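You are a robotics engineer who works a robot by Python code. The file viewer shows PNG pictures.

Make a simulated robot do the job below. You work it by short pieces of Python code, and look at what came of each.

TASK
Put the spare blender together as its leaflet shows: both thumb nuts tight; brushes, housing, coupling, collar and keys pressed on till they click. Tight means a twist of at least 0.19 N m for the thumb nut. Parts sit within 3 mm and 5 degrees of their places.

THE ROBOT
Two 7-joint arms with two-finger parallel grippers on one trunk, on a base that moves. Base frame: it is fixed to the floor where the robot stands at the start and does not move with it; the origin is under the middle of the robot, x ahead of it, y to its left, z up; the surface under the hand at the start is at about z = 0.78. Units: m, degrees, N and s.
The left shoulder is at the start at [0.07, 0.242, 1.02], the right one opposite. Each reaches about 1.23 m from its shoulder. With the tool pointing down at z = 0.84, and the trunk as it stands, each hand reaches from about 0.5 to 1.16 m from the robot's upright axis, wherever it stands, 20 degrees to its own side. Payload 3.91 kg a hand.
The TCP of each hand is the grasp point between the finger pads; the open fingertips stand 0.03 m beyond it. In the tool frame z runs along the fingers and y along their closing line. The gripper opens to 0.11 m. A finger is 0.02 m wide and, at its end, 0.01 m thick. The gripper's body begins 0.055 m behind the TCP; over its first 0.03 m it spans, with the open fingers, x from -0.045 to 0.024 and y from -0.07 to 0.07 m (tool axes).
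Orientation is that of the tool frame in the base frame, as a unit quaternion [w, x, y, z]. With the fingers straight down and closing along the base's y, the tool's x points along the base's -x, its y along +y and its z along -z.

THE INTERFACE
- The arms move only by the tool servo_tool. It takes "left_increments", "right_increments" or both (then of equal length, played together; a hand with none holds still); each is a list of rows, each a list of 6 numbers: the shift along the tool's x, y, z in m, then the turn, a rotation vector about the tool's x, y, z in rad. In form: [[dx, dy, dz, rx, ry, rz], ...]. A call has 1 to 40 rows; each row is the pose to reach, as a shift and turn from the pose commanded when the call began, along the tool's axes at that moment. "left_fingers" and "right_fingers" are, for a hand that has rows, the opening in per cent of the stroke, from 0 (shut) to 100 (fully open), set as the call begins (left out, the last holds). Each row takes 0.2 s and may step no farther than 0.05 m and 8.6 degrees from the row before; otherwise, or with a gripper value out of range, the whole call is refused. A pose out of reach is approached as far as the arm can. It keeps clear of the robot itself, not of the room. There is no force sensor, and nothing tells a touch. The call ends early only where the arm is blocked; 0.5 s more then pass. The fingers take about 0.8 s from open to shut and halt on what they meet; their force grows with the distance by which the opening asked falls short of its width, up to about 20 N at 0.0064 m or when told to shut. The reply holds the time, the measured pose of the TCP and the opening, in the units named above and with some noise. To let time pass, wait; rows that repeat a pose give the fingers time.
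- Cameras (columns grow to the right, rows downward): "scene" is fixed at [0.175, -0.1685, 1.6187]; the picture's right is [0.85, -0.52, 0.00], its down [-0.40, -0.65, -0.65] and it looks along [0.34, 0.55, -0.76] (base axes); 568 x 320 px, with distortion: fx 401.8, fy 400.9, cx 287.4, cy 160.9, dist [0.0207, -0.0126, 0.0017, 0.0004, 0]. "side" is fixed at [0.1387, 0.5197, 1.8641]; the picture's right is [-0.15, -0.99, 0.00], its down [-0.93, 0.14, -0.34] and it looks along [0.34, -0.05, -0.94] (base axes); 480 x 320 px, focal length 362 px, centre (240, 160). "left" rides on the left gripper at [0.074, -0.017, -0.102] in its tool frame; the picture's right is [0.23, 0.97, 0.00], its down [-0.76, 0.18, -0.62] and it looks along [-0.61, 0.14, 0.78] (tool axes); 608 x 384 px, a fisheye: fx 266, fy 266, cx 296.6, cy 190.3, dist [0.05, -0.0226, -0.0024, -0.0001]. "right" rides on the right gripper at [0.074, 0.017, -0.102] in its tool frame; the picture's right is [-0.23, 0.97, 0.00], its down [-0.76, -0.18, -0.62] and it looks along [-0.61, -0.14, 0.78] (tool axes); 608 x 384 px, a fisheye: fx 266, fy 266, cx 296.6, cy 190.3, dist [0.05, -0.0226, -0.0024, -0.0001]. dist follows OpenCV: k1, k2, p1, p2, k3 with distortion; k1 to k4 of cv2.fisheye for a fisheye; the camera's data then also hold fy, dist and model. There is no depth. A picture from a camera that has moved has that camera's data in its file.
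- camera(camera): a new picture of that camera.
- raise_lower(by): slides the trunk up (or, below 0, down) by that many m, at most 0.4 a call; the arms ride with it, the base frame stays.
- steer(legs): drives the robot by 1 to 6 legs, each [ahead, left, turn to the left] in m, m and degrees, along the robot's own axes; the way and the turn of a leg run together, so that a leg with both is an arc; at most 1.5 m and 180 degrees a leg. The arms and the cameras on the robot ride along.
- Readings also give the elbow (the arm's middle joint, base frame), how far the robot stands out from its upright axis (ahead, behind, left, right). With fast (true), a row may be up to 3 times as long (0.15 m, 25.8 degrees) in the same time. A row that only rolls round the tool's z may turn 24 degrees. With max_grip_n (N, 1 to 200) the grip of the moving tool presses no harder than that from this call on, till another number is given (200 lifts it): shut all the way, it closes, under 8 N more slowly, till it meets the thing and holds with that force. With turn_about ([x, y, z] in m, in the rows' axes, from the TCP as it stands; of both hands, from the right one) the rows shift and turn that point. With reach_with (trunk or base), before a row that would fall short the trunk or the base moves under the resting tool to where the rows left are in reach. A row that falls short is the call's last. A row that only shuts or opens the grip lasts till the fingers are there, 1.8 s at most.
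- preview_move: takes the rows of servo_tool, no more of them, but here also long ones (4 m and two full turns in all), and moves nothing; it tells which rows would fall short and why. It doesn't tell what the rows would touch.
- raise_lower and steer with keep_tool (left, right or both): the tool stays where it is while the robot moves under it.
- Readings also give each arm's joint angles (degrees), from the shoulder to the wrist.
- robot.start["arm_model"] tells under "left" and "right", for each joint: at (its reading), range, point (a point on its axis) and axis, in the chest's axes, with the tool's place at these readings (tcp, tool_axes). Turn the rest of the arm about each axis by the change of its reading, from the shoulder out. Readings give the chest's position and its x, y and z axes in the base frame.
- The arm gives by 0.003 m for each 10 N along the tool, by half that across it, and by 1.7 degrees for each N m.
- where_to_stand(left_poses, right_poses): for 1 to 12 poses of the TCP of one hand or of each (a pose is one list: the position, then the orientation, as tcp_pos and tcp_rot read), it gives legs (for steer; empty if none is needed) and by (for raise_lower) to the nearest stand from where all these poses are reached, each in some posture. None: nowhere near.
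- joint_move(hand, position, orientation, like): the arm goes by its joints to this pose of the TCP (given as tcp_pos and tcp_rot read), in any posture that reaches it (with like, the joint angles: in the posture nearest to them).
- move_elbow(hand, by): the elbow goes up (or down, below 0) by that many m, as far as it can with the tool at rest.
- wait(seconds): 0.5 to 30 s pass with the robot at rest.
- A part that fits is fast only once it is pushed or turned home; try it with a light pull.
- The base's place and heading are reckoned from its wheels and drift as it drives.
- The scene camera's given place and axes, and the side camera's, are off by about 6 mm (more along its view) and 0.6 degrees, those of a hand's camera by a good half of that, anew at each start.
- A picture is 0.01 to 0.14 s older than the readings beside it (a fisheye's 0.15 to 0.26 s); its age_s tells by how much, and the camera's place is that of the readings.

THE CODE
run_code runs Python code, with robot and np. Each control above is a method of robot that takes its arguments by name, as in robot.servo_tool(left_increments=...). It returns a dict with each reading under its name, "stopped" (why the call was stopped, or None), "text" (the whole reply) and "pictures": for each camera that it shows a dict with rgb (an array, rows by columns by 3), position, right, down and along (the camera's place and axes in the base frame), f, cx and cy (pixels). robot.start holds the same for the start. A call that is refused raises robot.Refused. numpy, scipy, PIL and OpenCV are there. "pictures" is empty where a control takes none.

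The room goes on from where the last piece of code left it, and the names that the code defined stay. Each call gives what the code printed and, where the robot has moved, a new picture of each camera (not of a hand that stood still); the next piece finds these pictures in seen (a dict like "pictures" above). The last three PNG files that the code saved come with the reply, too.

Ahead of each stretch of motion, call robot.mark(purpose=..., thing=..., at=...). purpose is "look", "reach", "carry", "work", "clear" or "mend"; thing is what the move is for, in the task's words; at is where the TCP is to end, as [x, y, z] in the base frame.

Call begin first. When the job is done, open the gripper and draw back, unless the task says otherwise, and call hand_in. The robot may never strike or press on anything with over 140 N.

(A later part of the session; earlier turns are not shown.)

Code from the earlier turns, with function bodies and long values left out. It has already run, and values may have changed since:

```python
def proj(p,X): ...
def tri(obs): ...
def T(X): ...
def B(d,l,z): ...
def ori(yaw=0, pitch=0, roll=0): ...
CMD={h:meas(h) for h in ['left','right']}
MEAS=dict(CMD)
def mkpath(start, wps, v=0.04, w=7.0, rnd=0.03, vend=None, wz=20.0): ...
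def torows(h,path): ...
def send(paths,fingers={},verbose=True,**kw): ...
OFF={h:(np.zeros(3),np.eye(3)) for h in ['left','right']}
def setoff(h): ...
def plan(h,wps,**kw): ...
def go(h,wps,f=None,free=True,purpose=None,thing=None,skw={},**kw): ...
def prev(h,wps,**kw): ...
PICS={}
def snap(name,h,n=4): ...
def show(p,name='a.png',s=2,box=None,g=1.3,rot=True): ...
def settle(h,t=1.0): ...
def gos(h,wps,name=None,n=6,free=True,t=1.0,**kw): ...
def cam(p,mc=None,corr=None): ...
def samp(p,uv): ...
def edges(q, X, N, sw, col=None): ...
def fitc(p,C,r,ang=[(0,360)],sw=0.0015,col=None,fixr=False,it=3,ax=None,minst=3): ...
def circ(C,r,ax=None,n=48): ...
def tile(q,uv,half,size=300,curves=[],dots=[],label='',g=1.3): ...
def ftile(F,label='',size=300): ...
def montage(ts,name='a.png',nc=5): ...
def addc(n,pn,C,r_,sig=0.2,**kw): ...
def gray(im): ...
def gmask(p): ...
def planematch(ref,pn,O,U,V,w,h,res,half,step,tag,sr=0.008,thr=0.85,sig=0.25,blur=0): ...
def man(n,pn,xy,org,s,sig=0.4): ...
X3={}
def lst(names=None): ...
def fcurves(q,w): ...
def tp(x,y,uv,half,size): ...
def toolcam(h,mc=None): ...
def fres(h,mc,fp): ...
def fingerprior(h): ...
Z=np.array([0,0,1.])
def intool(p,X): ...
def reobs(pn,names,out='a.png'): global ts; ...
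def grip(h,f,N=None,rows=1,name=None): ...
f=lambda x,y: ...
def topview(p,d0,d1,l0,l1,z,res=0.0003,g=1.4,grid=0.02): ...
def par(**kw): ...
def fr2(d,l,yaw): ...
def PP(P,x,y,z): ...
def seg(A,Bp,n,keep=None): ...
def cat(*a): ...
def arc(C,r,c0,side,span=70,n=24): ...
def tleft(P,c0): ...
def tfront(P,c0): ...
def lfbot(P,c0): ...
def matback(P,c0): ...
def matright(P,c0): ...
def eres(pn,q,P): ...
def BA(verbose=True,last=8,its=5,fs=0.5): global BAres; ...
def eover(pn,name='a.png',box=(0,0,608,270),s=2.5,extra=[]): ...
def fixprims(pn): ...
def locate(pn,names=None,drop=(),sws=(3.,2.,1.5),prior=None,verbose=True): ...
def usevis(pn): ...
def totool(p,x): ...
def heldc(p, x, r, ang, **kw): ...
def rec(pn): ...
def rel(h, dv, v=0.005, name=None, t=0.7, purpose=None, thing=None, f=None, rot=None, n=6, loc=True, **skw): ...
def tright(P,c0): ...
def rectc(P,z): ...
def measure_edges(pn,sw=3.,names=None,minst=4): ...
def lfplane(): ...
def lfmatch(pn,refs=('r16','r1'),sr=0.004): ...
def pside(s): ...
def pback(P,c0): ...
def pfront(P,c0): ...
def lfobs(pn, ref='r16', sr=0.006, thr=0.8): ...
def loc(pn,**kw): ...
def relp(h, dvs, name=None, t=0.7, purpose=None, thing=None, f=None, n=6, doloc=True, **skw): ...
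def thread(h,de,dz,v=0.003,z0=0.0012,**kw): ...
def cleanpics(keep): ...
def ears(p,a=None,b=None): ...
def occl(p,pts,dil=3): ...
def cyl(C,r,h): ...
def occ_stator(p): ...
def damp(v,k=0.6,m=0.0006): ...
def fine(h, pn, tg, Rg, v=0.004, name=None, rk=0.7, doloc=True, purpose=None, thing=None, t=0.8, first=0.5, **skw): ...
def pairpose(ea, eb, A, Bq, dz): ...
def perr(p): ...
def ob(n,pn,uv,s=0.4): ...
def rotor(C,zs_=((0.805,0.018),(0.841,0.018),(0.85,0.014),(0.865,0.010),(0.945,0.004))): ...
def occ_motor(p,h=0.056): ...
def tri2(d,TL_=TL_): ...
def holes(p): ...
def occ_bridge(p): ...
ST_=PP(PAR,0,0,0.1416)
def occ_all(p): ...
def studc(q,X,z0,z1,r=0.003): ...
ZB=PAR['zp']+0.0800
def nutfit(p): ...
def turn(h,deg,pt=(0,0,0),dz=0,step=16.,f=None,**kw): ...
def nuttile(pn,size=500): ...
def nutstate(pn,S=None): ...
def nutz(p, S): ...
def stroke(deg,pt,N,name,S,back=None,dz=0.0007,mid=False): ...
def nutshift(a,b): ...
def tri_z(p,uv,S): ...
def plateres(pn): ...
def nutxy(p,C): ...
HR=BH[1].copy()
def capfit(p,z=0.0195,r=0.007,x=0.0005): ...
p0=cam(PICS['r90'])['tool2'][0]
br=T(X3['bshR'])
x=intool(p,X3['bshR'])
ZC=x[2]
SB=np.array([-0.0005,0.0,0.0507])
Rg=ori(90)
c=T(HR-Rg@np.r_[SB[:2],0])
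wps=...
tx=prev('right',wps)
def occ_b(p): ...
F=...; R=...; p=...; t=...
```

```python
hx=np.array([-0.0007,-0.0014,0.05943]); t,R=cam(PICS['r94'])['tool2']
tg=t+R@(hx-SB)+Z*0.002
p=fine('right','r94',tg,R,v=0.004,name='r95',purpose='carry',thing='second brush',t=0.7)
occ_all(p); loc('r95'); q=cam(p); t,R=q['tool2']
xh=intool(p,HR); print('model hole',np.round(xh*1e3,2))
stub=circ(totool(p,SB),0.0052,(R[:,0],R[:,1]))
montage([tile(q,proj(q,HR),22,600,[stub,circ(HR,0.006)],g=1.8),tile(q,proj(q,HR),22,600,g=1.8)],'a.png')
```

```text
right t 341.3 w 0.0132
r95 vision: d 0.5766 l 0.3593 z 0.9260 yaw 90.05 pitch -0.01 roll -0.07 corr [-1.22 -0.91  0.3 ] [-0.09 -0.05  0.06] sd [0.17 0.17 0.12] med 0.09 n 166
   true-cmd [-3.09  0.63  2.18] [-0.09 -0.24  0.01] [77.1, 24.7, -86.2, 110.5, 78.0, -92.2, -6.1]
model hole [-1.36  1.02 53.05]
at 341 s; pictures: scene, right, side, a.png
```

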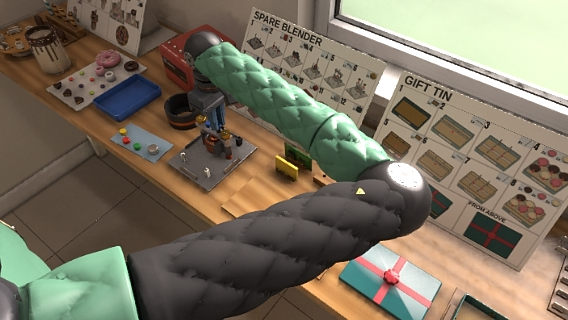

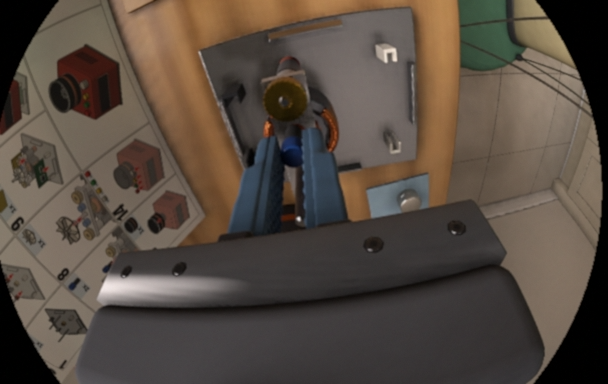

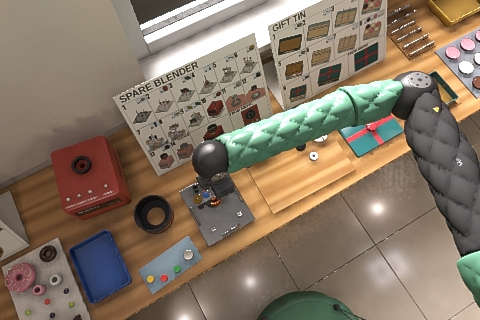

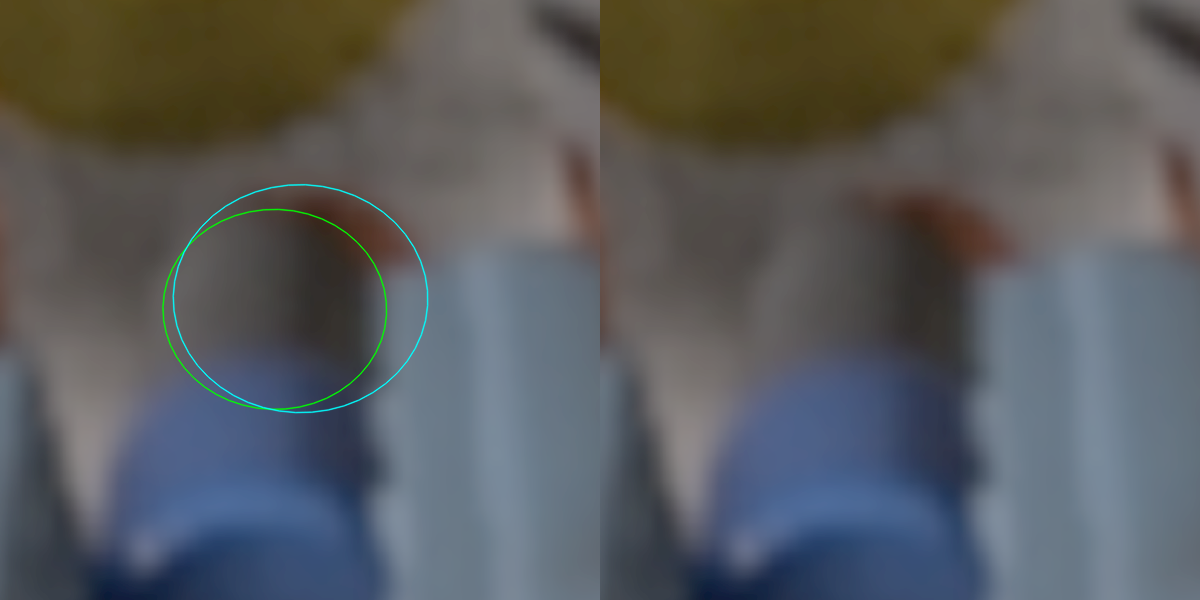

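```python
p=thread('right',(-0.0006,0.0005),0.013,v=0.003,name='r96',doloc=False,purpose='carry',thing='second brush',t=0.6)
occ_all(p); loc('r96'); q=cam(p)
xh=intool(p,HR); print('model hole',np.round(xh*1e3,2),'cap',np.round(capfit(p,ZC,x=-0.0004)['x']*1e3,2))
montage([tile(cam(PICS['r95']),proj(q,totool(p,[0,0,0.03])),35,600,g=1.8),tile(q,proj(q,totool(p,[0,0,0.03])),35,600,g=1.8)],'a.png')
```

```text
right t 343.6 d 0.5764 l 0.3608 z 0.9117 yaw 90.04 pitch 0.08 roll -0.02 w 0.0132 off [-2.7  1.7  0.9]
r96 vision: d 0.5760 l 0.3605 z 0.9131 yaw 90.06 pitch 0.01 roll -0.08 corr [-0.32 -0.31  1.38] [-0.07 -0.06  0.02] sd [0.15 0.16 0.11] med 0.08 n 164
   true-cmd [-3.03  1.35  2.25] [-0.07 -0.26  0.01] [76.3, 24.6, -86.7, 110.2, 77.0, -91.6, -6.2]
model hole [-0.12  0.48 40.12] cap [-0.05  0.2  20.78]
at 344 s; pictures: scene, right, side, a.png
```

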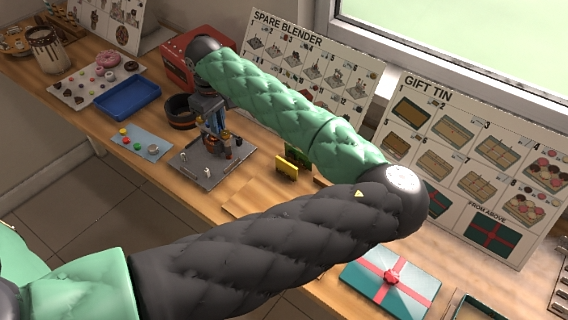

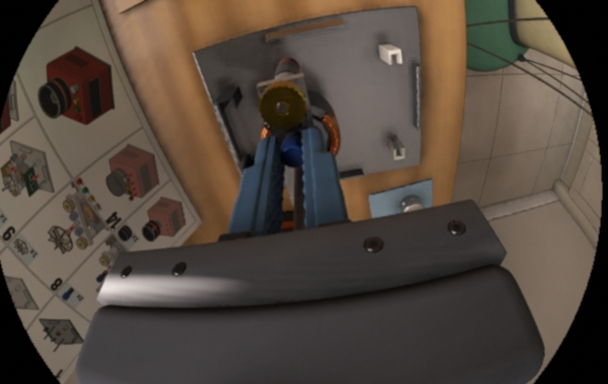

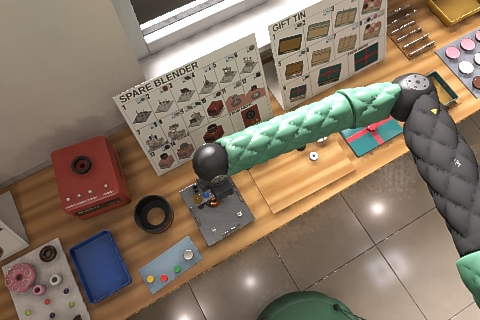

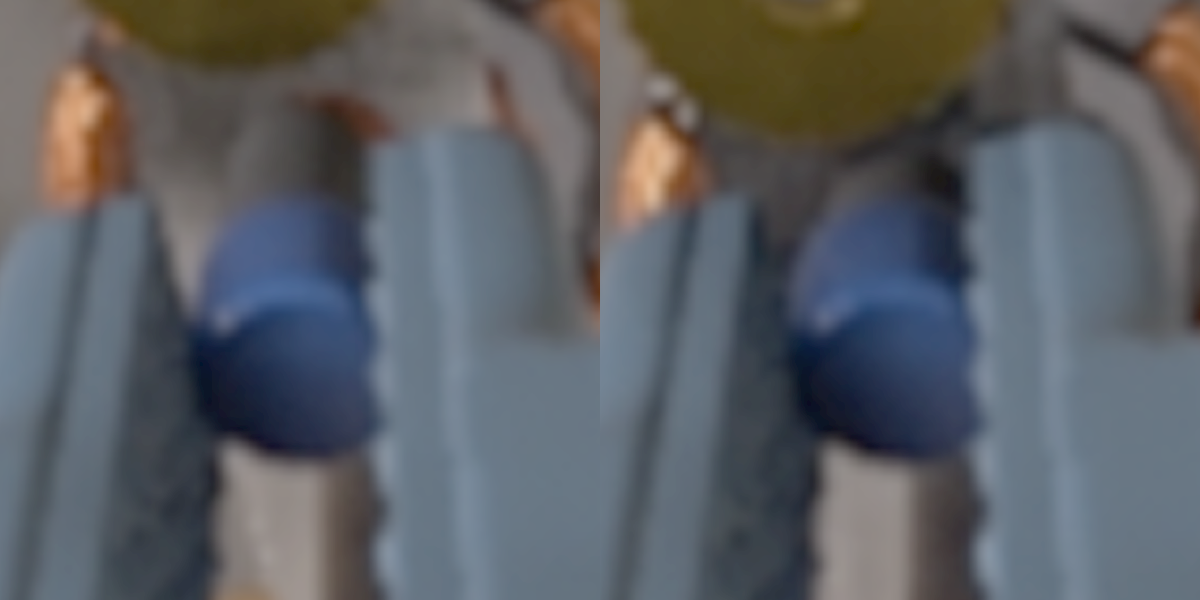

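```python
p=relp('right',[(-0.0002,0,-z) for z in (0.002,0.005,0.008,0.0105,0.0125,0.0133)],name='r97',doloc=False,purpose='work',thing='second brush',t=0.5)
occ_all(p); loc('r97'); print('model hole',np.round(intool(p,HR)*1e3,2),'cap',np.round(capfit(p,ZC,x=-0.0004)['x']*1e3,2))
offz=(cam(p)['tool2'][0]-CMD['right'][0])[2]
if abs(intool(p,HR)[2]-0.0334)<0.0012:
    up=offz-0.001
    p=relp('right',[(0,0,z) for z in (up*0.45,up*0.85,up)],name='r98',doloc=False,purpose='work',thing='second brush')
    occ_all(p); loc('r98'); print('model hole',np.round(intool(p,HR)*1e3,2),'cap',np.round(capfit(p,ZC,x=-0.0004)['x']*1e3,2))
q=cam(p); montage([tile(cam(PICS['r96']),proj(q,totool(p,[0,0,0.03])),35,600,g=1.8),tile(q,proj(q,totool(p,[0,0,0.03])),35,600,g=1.8)],'a.png')
```

```text
right t 345.4 d 0.5753 l 0.3609 z 0.9058 yaw 89.97 pitch 0.08 roll 0.01 w 0.0132 off [-3.5  1.7  8.3]
r97 vision: d 0.5754 l 0.3605 z 0.9053 yaw 90.07 pitch 0.01 roll -0.06 corr [ 0.08 -0.44 -0.49] [-0.07 -0.06  0.09] sd [0.15 0.15 0.11] med 0.07 n 158
   true-cmd [-3.44  1.29  7.77] [-0.07 -0.23  0.02] [75.7, 24.5, -87.0, 109.8, 76.5, -91.2, -6.5]
model hole [-0.18 -0.16 32.34] cap [-0.16  0.21 20.78]
right t 346.9 d 0.5753 l 0.3610 z 0.9058 yaw 89.95 pitch -0.00 roll -0.01 w 0.0132 off [-3.6  1.8  1.5]
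r98 vision: d 0.5754 l 0.3605 z 0.9053 yaw 90.04 pitch -0.06 roll -0.07 corr [ 0.06 -0.49 -0.49] [-0.06 -0.06  0.09] sd [0.15 0.15 0.11] med 0.06 n 158
   true-cmd [-3.51  1.33  0.99] [-0.14 -0.24 -0.01] [75.8, 24.5, -87.0, 110.1, 76.4, -91.4, -6.2]
model hole [-0.18 -0.23 32.34] cap [-0.16  0.25 20.78]
at 347 s; pictures: scene, right, side, a.png
```

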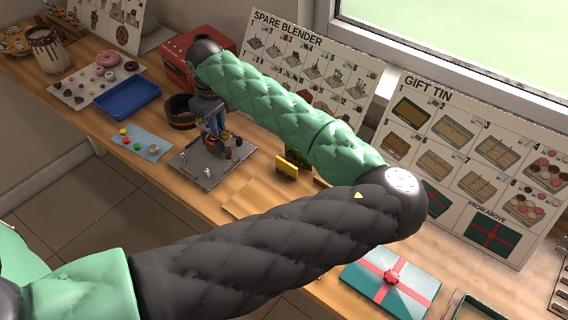

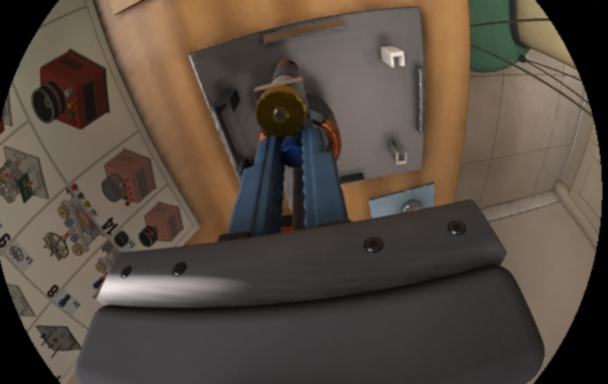

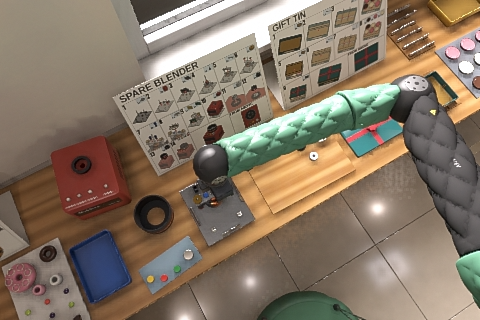

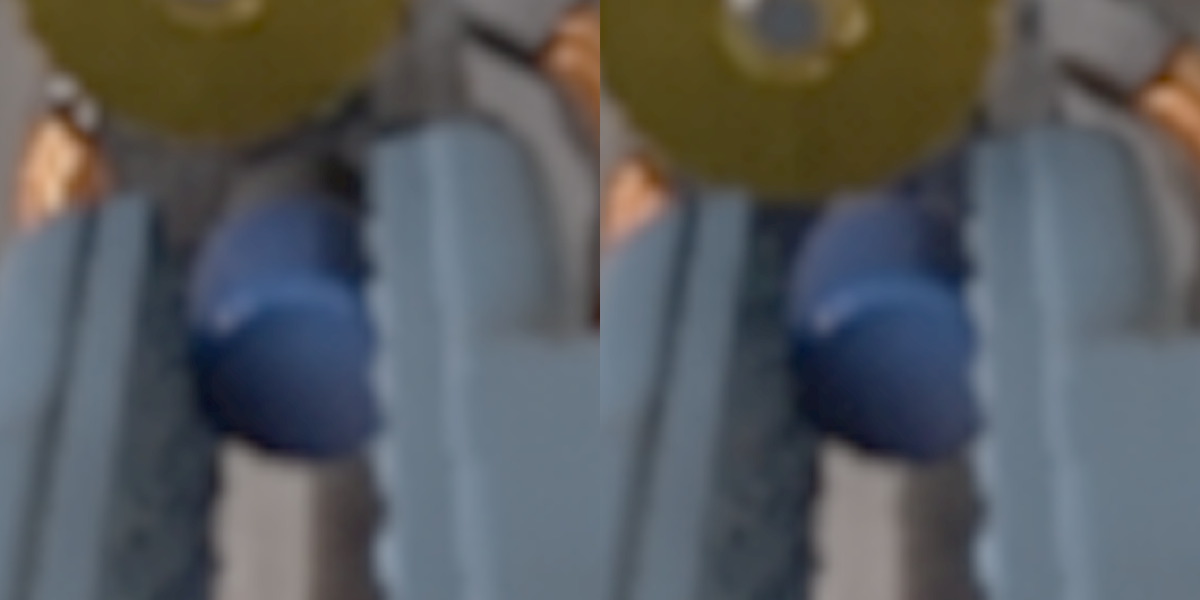

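```python
ts=[]
for pn in ['r74','r75','r77','r91','r92','r93']:
    p=PICS[pn]
    if 'corr' not in p: p['prims']=['tF']; 
    q=cam(p); uv=proj(q,X3['fan']-Z*0.012); ts.append(tile(q,uv,55,500,label=pn,g=1.0))
montage(ts,'a.png',3); print(np.round(T(X3['fan']),4))
```

```text
[ 0.5961 -0.014   0.8182]
at 347 s; pictures: a.png
```

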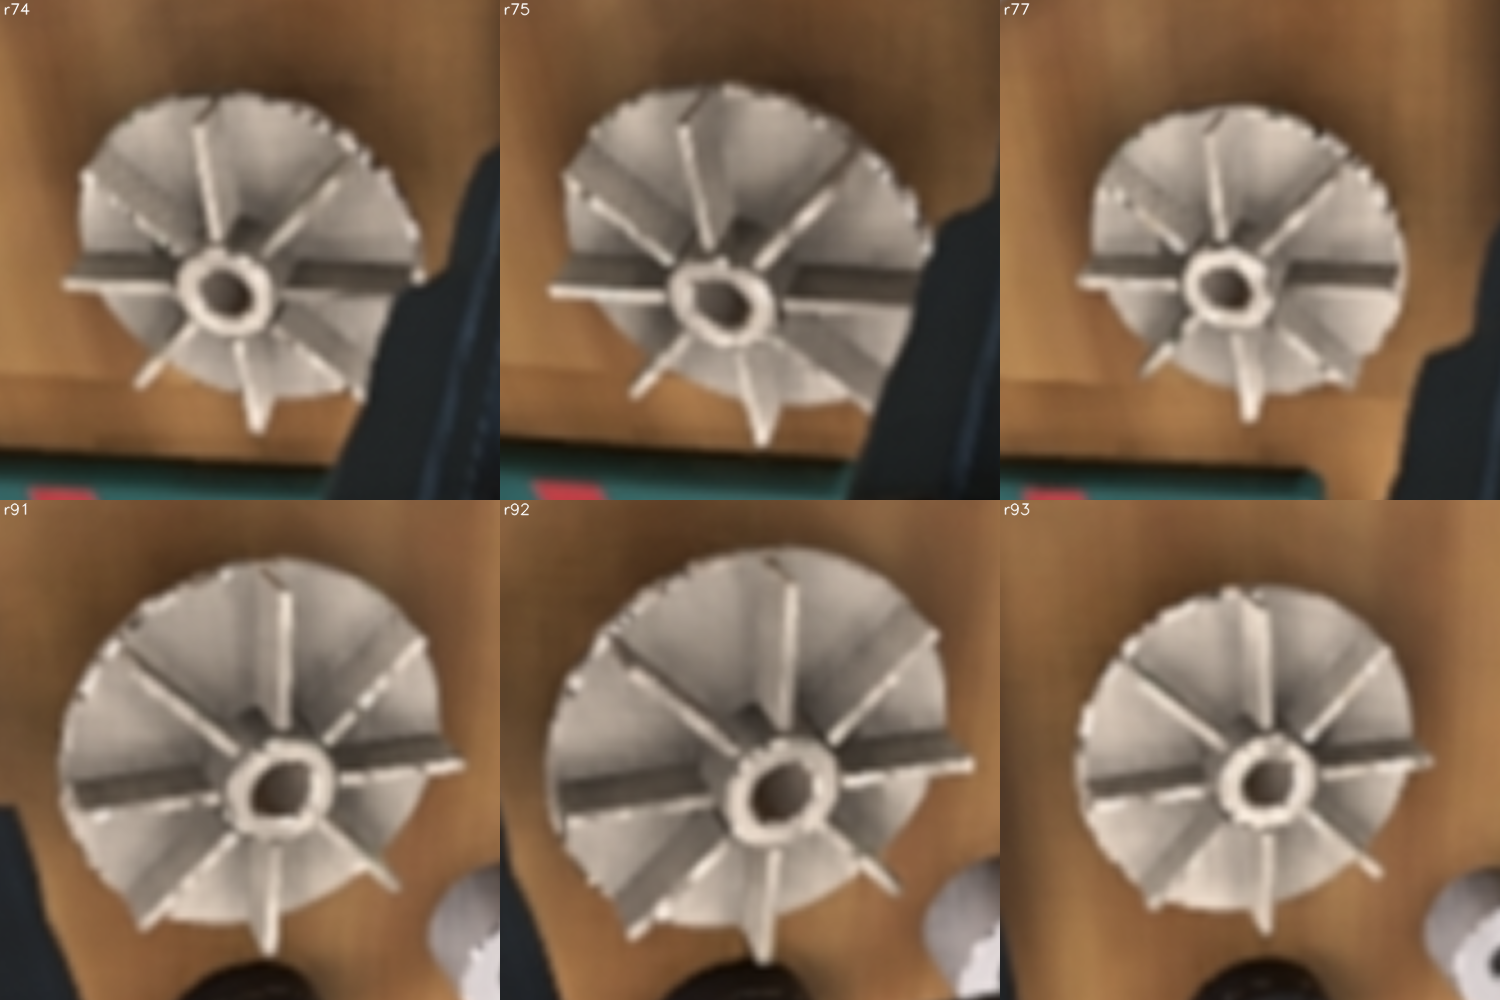

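```python
def tuv(pn,x,y): return tp(x,y,proj(cam(PICS[pn]),X3['fan']-Z*0.012),55,500)
prs={'+l':((199,128),(270,453)),'-d':((66,283),(463,265)),'-l':((258,432),(286,94)),'-d-l':((138,385),(423,140)),'-d+l':((88,178),(398,388)),'+d-l':((360,398),(130,170)),'hub':((226,292),(280,289))}
for k,(a,b) in prs.items():
    X,e=tri([(cam(PICS['r74']),*tuv('r74',*a)),(cam(PICS['r91']),*tuv('r91',*b))]); v=T(X-X3['fan'])
    print(k,np.round(T(X),4),'r %.1f ang %.1f'%(np.hypot(*v[:2])*1e3,np.degrees(np.arctan2(v[1],v[0]))),e)
ts=[]
for z in (0.797,0.801,0.805):
  for pn,ang in (('r74',[(20,170)]),('r91',[(200,380)])):
    C=X3['fan'].copy(); C[2]=z
    F=fitc(PICS[pn],C,0.028,ang=ang,sw=0.003); print(z,pn,np.round(T(F['C']),4),round(F['r']*1e3,2),round(F['rms'],2)); ts.append(ftile(F,pn))
montage(ts,'a.png',6)
```

```text
+l [0.597  0.0139 0.818 ] r 27.9 ang 88.2 [array([-0.6,  0.1]), array([-0.6, -0.1])]
-d [ 0.5677 -0.0132  0.8176] r 28.4 ang 178.3 [array([-0.4,  0.1]), array([-0.5, -0.1])]
-l [ 0.5952 -0.0424  0.8179] r 28.4 ang -91.9 [array([-0.3,  0. ]), array([-0.4, -0. ])]
-d-l [ 0.5754 -0.0333  0.8177] r 28.3 ang -136.9 [array([-0.2,  0. ]), array([-0.3, -0. ])]
-d+l [0.5769 0.0059 0.818 ] r 27.7 ang 133.9 [array([-0.8,  0.2]), array([-0.8, -0.2])]
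+d-l [ 0.615  -0.0347  0.8171] r 28.0 ang -47.6 [array([ 1. , -0.1]), array([1.2, 0.1])]
hub [ 0.5958 -0.0141  0.8179] r 0.3 ang -157.0 [array([-0.1,  0. ]), array([-0.1, -0. ])]
0.797 r74 [ 0.5957 -0.017   0.797 ] 31.83 0.84
0.797 r91 [ 0.592  -0.0077  0.797 ] 31.2 0.11
0.801 r74 [ 0.593  -0.0194  0.801 ] 30.87 0.36
0.801 r91 [ 0.5934 -0.01    0.801 ] 30.41 0.1
0.805 r74 [ 0.5946 -0.0164  0.805 ] 29.78 0.28
0.805 r91 [ 0.5948 -0.0124  0.805 ] 29.62 0.1
at 347 s; pictures: a.png
```

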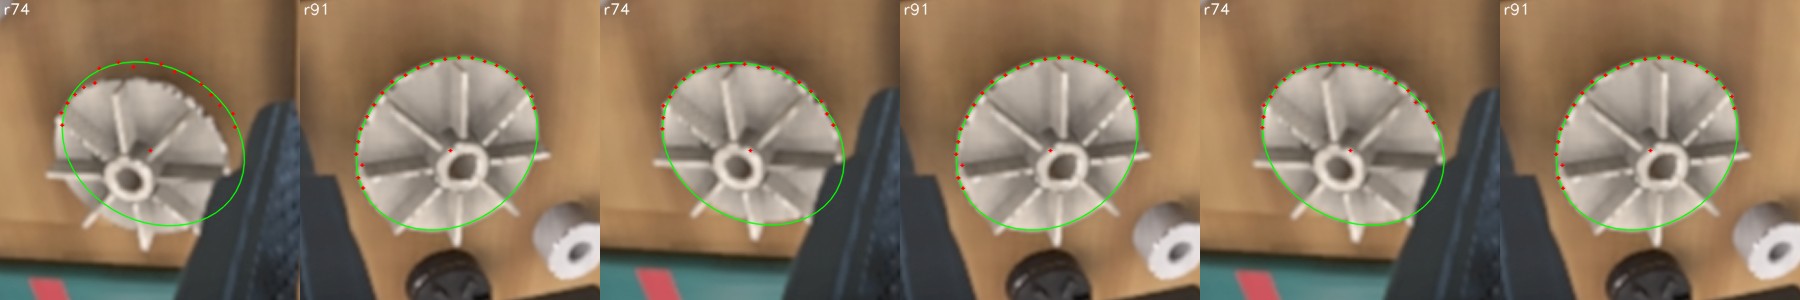

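```python
robot.mark(purpose='clear',thing='second brush',at=[round(float(x),4) for x in MEAS['right'][0]])
grip('right',27)
p=snap('r99','right',6); occ_all(p); loc('r99')
OFF['right']=(B(-0.0028,0.001,0.003),OFF['right'][1])
p0=cam(p)['tool2'][0]; X3['fan']=B(0.5960,-0.0141,0.8179); fn=T(X3['fan']); Rg=ori(88.2)
wps=[(p0+Z*0.022,ori(90),0.015),(p0+Z*0.045+B(0,-0.01,0),ori(90),0.025),(B(0.59,0.12,0.935),Rg),(B(fn[0],fn[1]+0.005,0.89),Rg,0.035),(B(fn[0],fn[1],0.854),Rg,0.014)]
tx=prev('right',wps); print(tx,len(plan('right',wps)))
if 'every row' in tx:
    p=gos('right',wps,'r100',purpose='reach',thing='fan',f=62,t=0.8)
    p['prims']=['tF']; loc('r100'); x=intool(p,X3['fan']); print(np.round(x*1e3,1))
    F=heldc(p,x,0.0044,[(0,360)]); print(np.round(F['x']*1e3,2),F['r'],F['rms'],F['n'])
    F2=heldc(p,x+[0,0,0.010],0.029,[(-70,70)],sw=0.002); print(np.round(F2['x']*1e3,2),F2['r'],F2['rms'],F2['n'])
    montage([ftile(F,'bore',400),ftile(F2,'disc',400)],'a.png')
```

```text
right t 348.1 w 0.0302 d 0.5746 l 0.3611 z 0.9051 yaw 90.04 pitch -0.03 roll 0.03
r99 vision: d 0.5753 l 0.3606 z 0.9066 yaw 90.05 pitch -0.07 roll -0.03 corr [ 0.64 -0.48  1.51] [-0.04 -0.06  0.01] sd [0.15 0.16 0.11] med 0.07 n 139
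   true-cmd [-3.62  1.41  2.25] [-0.15 -0.2   0.  ] [75.8, 24.5, -86.9, 110.1, 76.6, -91.5, -6.2]
every row is in reach 17
right t 352.9 d 0.5975 l -0.0141 z 0.8565 yaw 88.28 pitch 0.15 roll 0.08 w 0.0682 | err mm [1.49 0.01 2.47] deg [0.15 0.08 0.08] off [-1.3  1.   5.5] q [ 72  60 -87 114  76 -82 -35]
r100 vision: d 0.5980 l -0.0141 z 0.8560 yaw 88.27 pitch 0.14 roll 0.03 corr [ 0.55 -0.01 -0.44] [-0.01 -0.05 -0.01] sd [0.45 0.58 0.49] med 0.05 n 13
   true-cmd [-0.76  0.99  5.03] [ 0.16 -0.2   0.09] [71.6, 60.0, -86.6, 113.9, 76.3, -81.9, -34.9]
[ 0.2  2.  38.1]
[-0.93  1.33 38.13] 0.004610517048079916 0.09942624673679691 90
[-0.4   1.37 48.13] 0.029032925504727927 0.09457271719263624 35
at 353 s; pictures: scene, right, side, a.png
```

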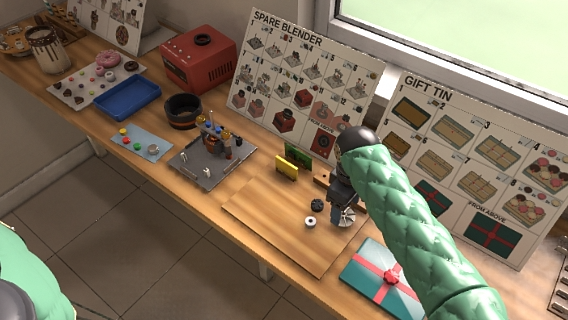

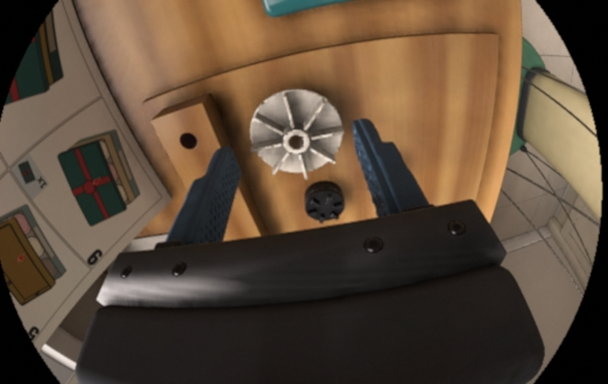

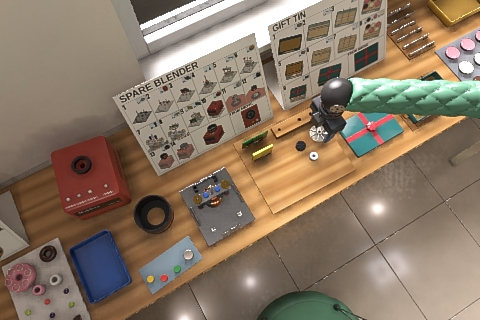

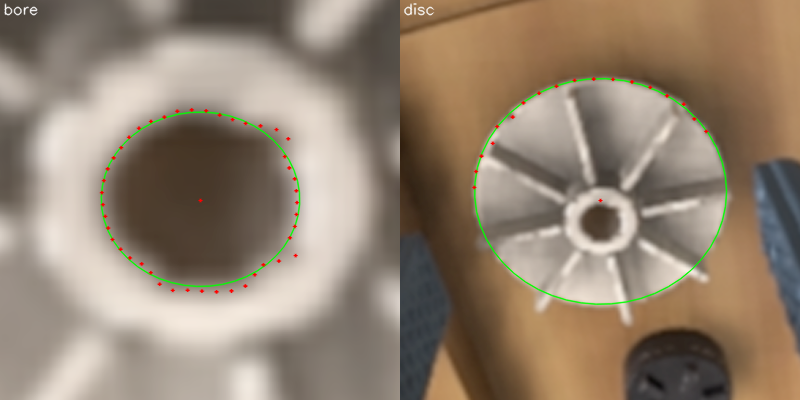

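```python
t,R=cam(PICS['r100'])['tool2']
p=fine('right','r100',t+R@np.array([-0.0007,0.0014,0.0381-0.014]),ori(88.2),v=0.007,name='r101',purpose='reach',thing='fan',t=0.7)
p['prims']=['tF']; loc('r101'); x=intool(p,X3['fan']); print(np.round(x*1e3,1))
def fanfit(p,z):
    F=heldc(p,[0,0,z],0.0046,[(0,360)]); print('bore',np.round(F['x']*1e3,2),round(F['r']*1e3,2),round(F['rms'],2),F['n'])
    F1=heldc(p,[0,0,z],0.0082,[(15,30),(60,75),(105,120),(150,165),(195,210),(240,255),(285,300),(330,345)],sw=0.001); print('hub',np.round(F1['x']*1e3,2),round(F1['r']*1e3,2),round(F1['rms'],2),F1['n'])
    F2=heldc(p,[0,0,z+0.010],0.029,[(-60,60)],sw=0.002,fixr=True); print('disc',np.round(F2['x']*1e3,2),round(F2['r']*1e3,2),round(F2['rms'],2),F2['n'])
    montage([ftile(F,'bore',400),ftile(F1,'hub',400),ftile(F2,'disc',400)],'a.png'); return F,F1,F2
ZF=x[2]; fanfit(p,ZF);
```

```text
right t 355.2 w 0.0682
r101 vision: d 0.5948 l -0.0136 z 0.8292 yaw 88.31 pitch 0.09 roll 0.06 corr [-0.02  0.    0.02] [0. 0. 0.] sd [0.46 0.58 0.47] med 0.05 n 11
   true-cmd [-3.09  1.    2.32] [ 0.21 -0.16  0.17] [69.7, 59.6, -87.2, 113.2, 74.5, -80.3, -34.8]
[ 0.5 -1.2 11.3]
bore [ 0.8  -0.99 11.32] 4.64 0.06 90
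hub [ 0.91 -0.84 11.32] 7.96 0.1 32
disc [ 1.15 -0.58 21.32] 29.0 0.06 30
at 355 s; pictures: scene, right, side, a.png
```

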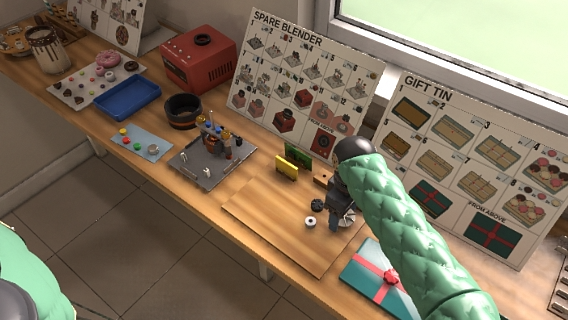

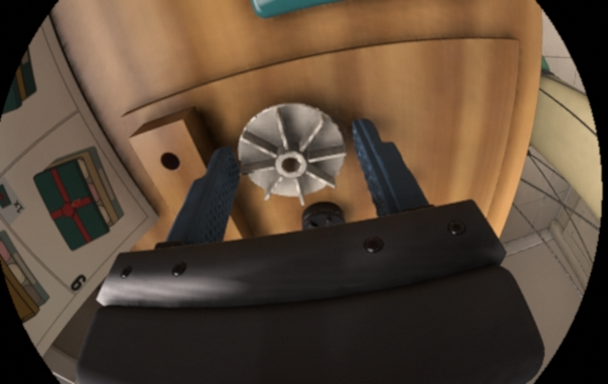

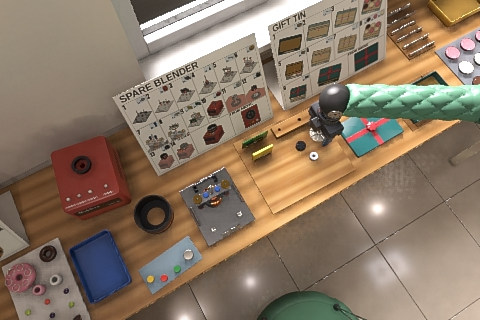

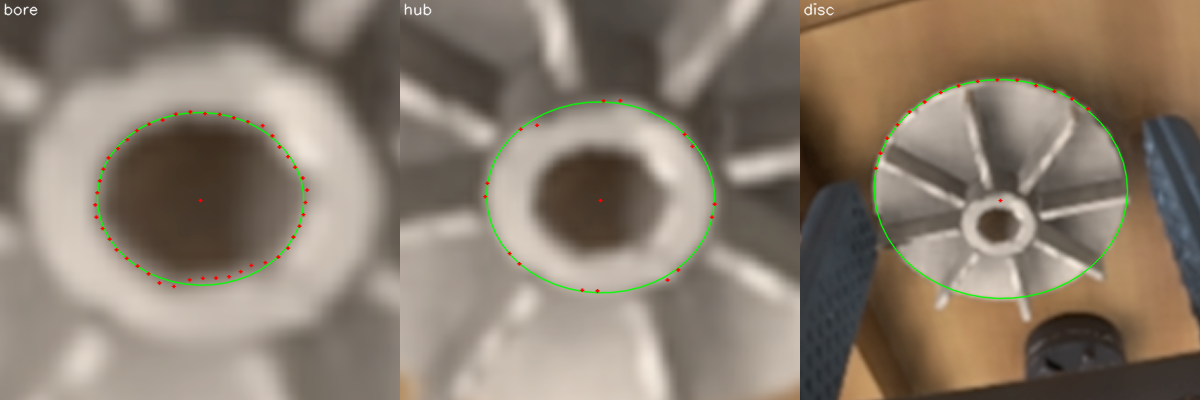

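```python
robot.mark(purpose='reach',thing='fan',at=[round(float(x),4) for x in MEAS['right'][0]])
p0,Rc=CMD['right']; pn=p0+Rc@np.array([0.0003,-0.0006,0])
send({'right':[(pn,Rc)]*2},{},verbose=False)
grip('right',0,18,name='r102')
p=PICS['r102']; fanfit(p,ZF)
p=relp('right',[(0,0,0.003),(0,0,0.009),(0,0,0.018)],name='r103',doloc=False,purpose='carry',thing='fan',t=0.5)
fanfit(p,ZF);
```

```text
right t 357.2 w 0.0571 d 0.5966 l -0.0140 z 0.8288 yaw 88.34 pitch -0.13 roll 0.20
bore [ 0.88 -0.32 11.32] 4.61 0.13 90
hub [ 0.66  0.07 11.32] 7.6 0.09 32
disc [ 1.24  0.   21.32] 29.0 0.09 30
right t 358.8 d 0.5954 l -0.0141 z 0.8489 yaw 88.19 pitch 0.00 roll 0.15 w 0.0571 off [-3.2  0.8  4. ]
bore [ 0.89 -0.35 11.32] 4.6 0.12 90
hub [ 0.96  0.05 11.32] 7.65 0.19 29
disc [ 1.15 -0.14 21.32] 29.0 0.15 28
at 359 s; pictures: scene, right, side, a.png
```

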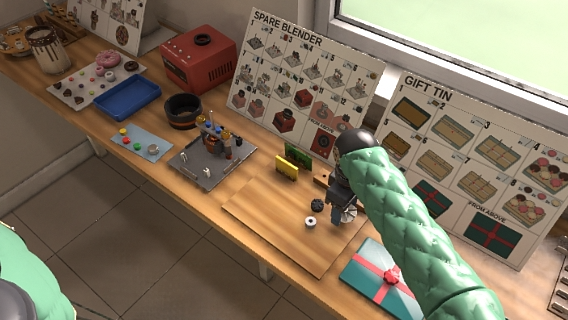

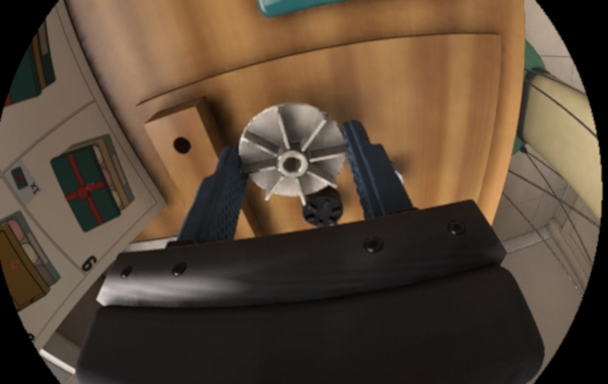

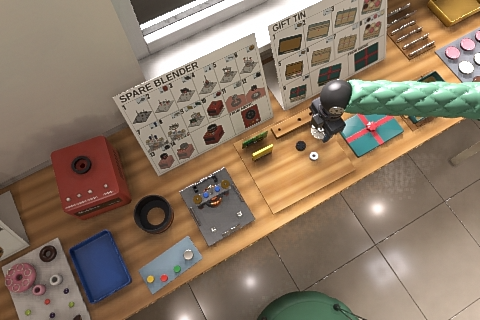

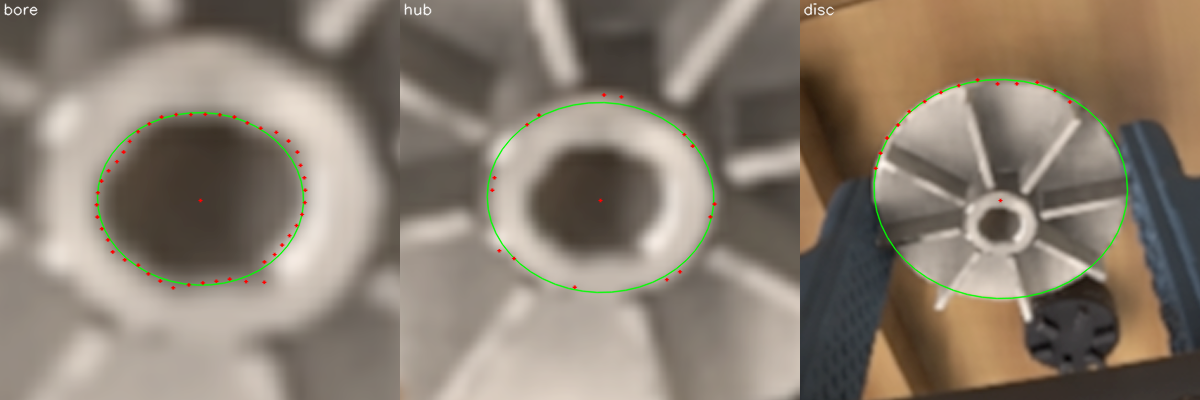

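```python
print(np.round(T(ST_),4))
ts=[]
for pn in ['r78','r84','r94','r99','r51','r66','r56','r62c','r42','r73a']:
    p=PICS[pn]; q=cam(p); uv=proj(q,ST_-Z*0.004)
    ax=B(0.5757,0.3787,0)
    v=np.cross(Z,ax+Z*0.92-q['position']); v/=np.linalg.norm(v)
    l1=np.array([ax+Z*z+v*0.004 for z in np.linspace(0.89,0.935,8)]); l2=l1-2*0.004*v
    ts.append(tile(q,uv,24,360,[circ(ax+Z*ST_[2],0.004),l1,l2],label=pn,g=1.6))
montage(ts,'a.png',5)
```

```text
[0.5755 0.3785 0.9351]
at 359 s; pictures: a.png
```

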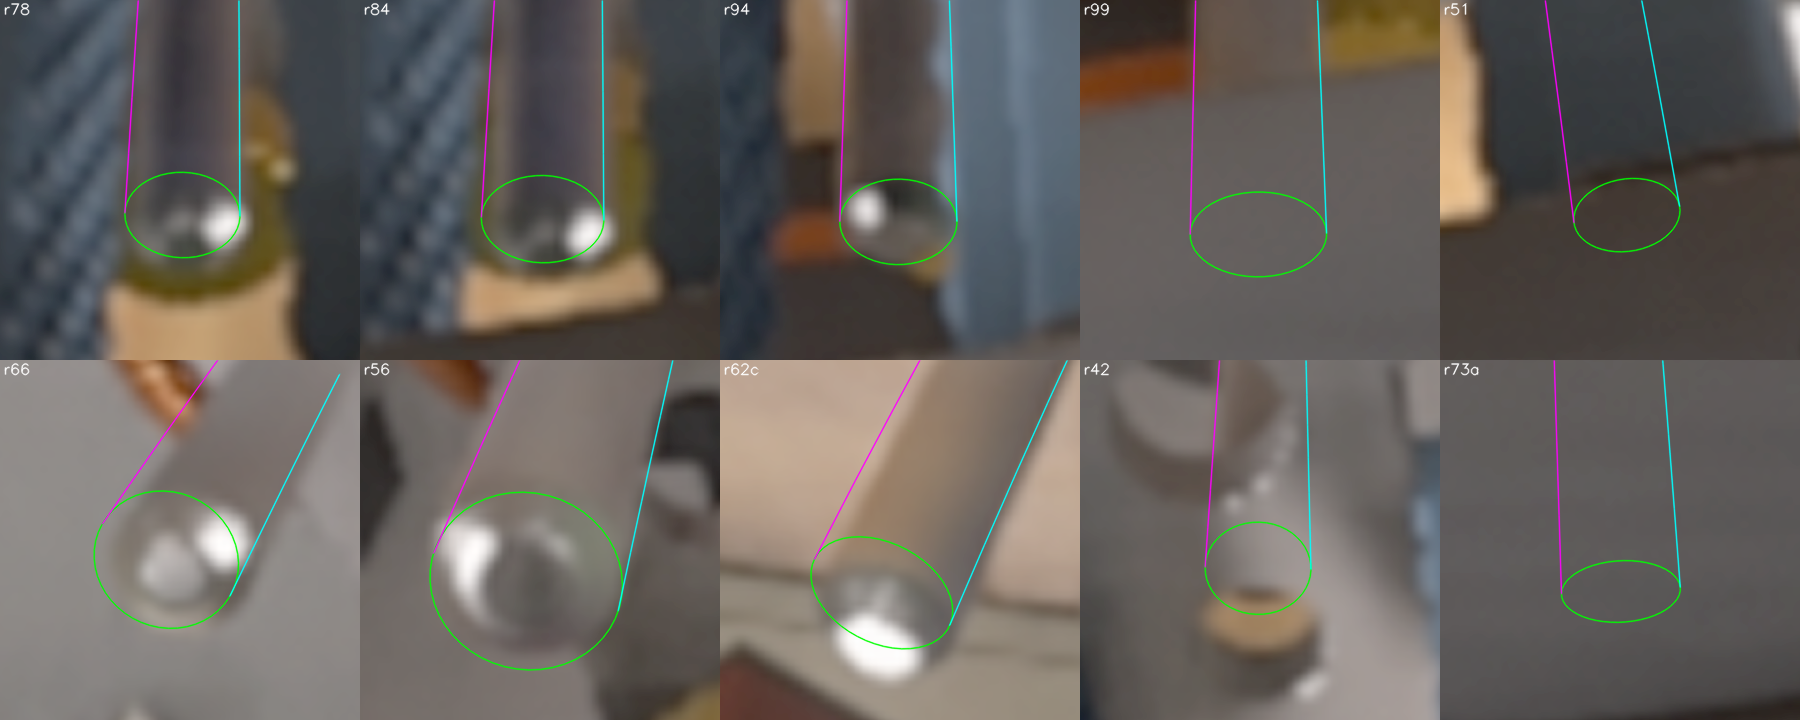

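```python
AX=B(0.5756,0.3786,0); SB=np.array([0.00095,-0.00015,0.0423]); Rg=ori(90)
OFF['right']=(B(-0.0036,0.0012,0.0020),OFF['right'][1])
c=T(AX-Rg@np.r_[SB[:2],0]); zt=0.937+SB[2]
wps=[(B(0.594,0.02,0.92),ori(88.5)),(B(0.583,0.24,0.997),Rg),(B(c[0],c[1]-0.001,1.0),Rg,0.03),(B(c[0],c[1],zt+0.006),Rg,0.008)]
tx=prev('right',wps); print(tx)
def occ_held(p,r,z0,z1,x=(0,0)):
    t,R=cam(p)['tool2']; ax=(R[:,0],R[:,1]); occl(p,np.r_[circ(totool(p,[*x,z0]),r,ax),circ(totool(p,[*x,z1]),r,ax)])
if 'every row' in tx:
    p=gos('right',wps,'r104',purpose='carry',thing='fan',t=0.8)
    occ_all(p); occ_held(p,0.031,0.011,0.022); loc('r104'); print('shaft',np.round(intool(p,AX+Z*0.937)*1e3,2)); fanfit(p,ZF)
    eover('r104','b.png',box=(100,0,500,260),s=3)
```

```text
every row is in reach
right t 363.0 d 0.5762 l 0.3785 z 0.9849 yaw 89.70 pitch -0.15 roll -0.16 w 0.0571 | err mm [ 0.76 -1.02 -0.45] deg [-0.15 -0.16 -0.3 ] off [-2.8  0.2  1.6] q [ 81  23 -84 110  82 -95  -4]
r104 vision: d 0.5748 l 0.3788 z 0.9855 yaw 89.81 pitch -0.26 roll -0.22 corr [-1.39  0.29  0.68] [-0.11 -0.06  0.11] sd [0.24 0.28 0.18] med 0.11 n 141
   true-cmd [-4.22  0.47  2.23] [-0.09 -0.37 -0.09] [81.1, 22.6, -84.4, 110.3, 82.5, -94.7, -3.9]
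shaft [-0.   -0.58 48.54]
bore [ 1.01 -0.18 11.32] 4.5 0.09 90
hub [ 0.91 -0.16 11.32] 7.92 0.1 32
disc [ 1.35 -0.19 21.32] 29.0 0.16 28
at 363 s; pictures: scene, right, side, a.png, b.png
```

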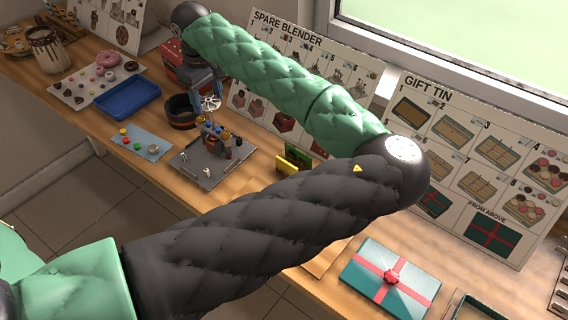

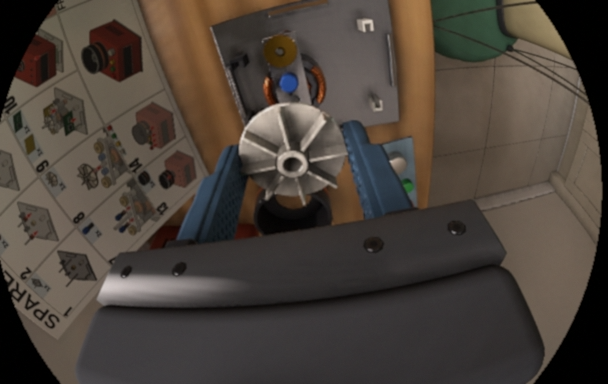

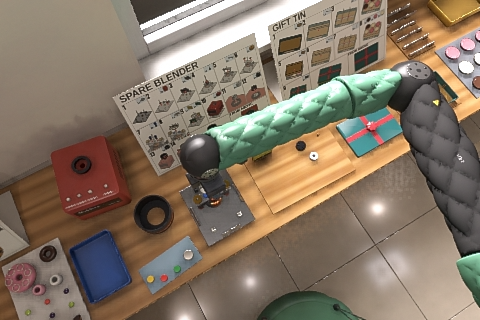

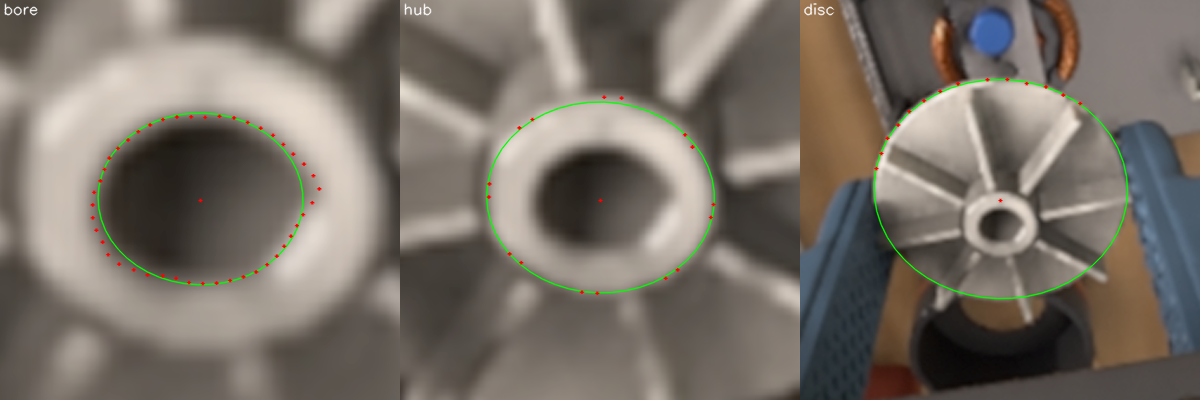

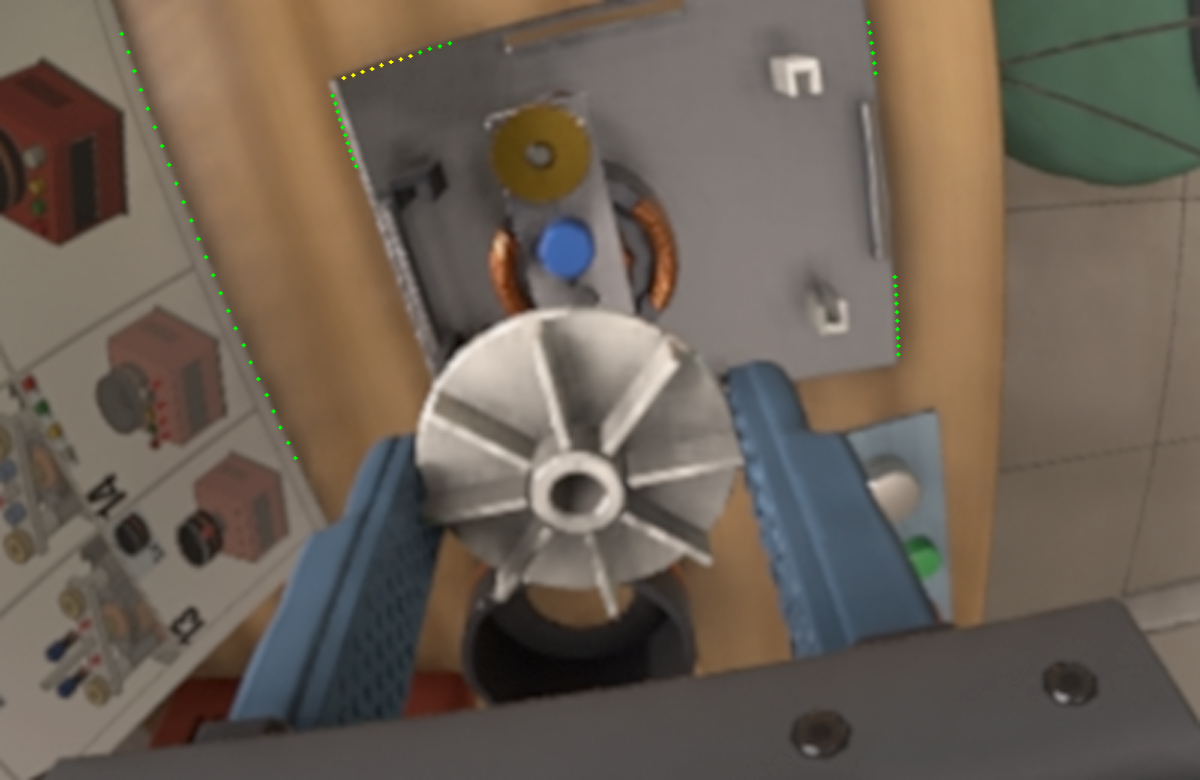

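```python
p=relp('right',[(0.0002,0.0006,-z) for z in (0.002,0.004,0.006,0.008,0.011,0.015,0.020)],name='r105',doloc=False,purpose='carry',thing='fan',t=0.6)
occ_all(p); occ_held(p,0.031,0.011,0.022); loc('r105'); print('shaft',np.round(intool(p,AX+Z*0.937)*1e3,2)); fanfit(p,ZF);
```

```text
right t 365.5 d 0.5750 l 0.3804 z 0.9658 yaw 89.78 pitch -0.16 roll -0.19 w 0.0571 off [-4.3  1.5  2.5]
r105 vision: d 0.5750 l 0.3797 z 0.9650 yaw 89.85 pitch -0.25 roll -0.25 corr [ 0.08 -0.73 -0.73] [-0.09 -0.06  0.07] sd [0.21 0.26 0.17] med 0.09 n 133
   true-cmd [-4.22  0.73  1.73] [-0.09 -0.4  -0.05] [79.9, 22.5, -85.3, 110.0, 80.9, -93.8, -4.1]
shaft [ 0.95 -0.45 28.03]
bore [ 1.03 -0.14 11.32] 4.47 0.09 90
hub [ 0.95 -0.11 11.32] 7.96 0.09 32
disc [ 1.47 -0.06 21.32] 29.0 0.12 28
at 365 s; pictures: scene, right, side, a.png
```

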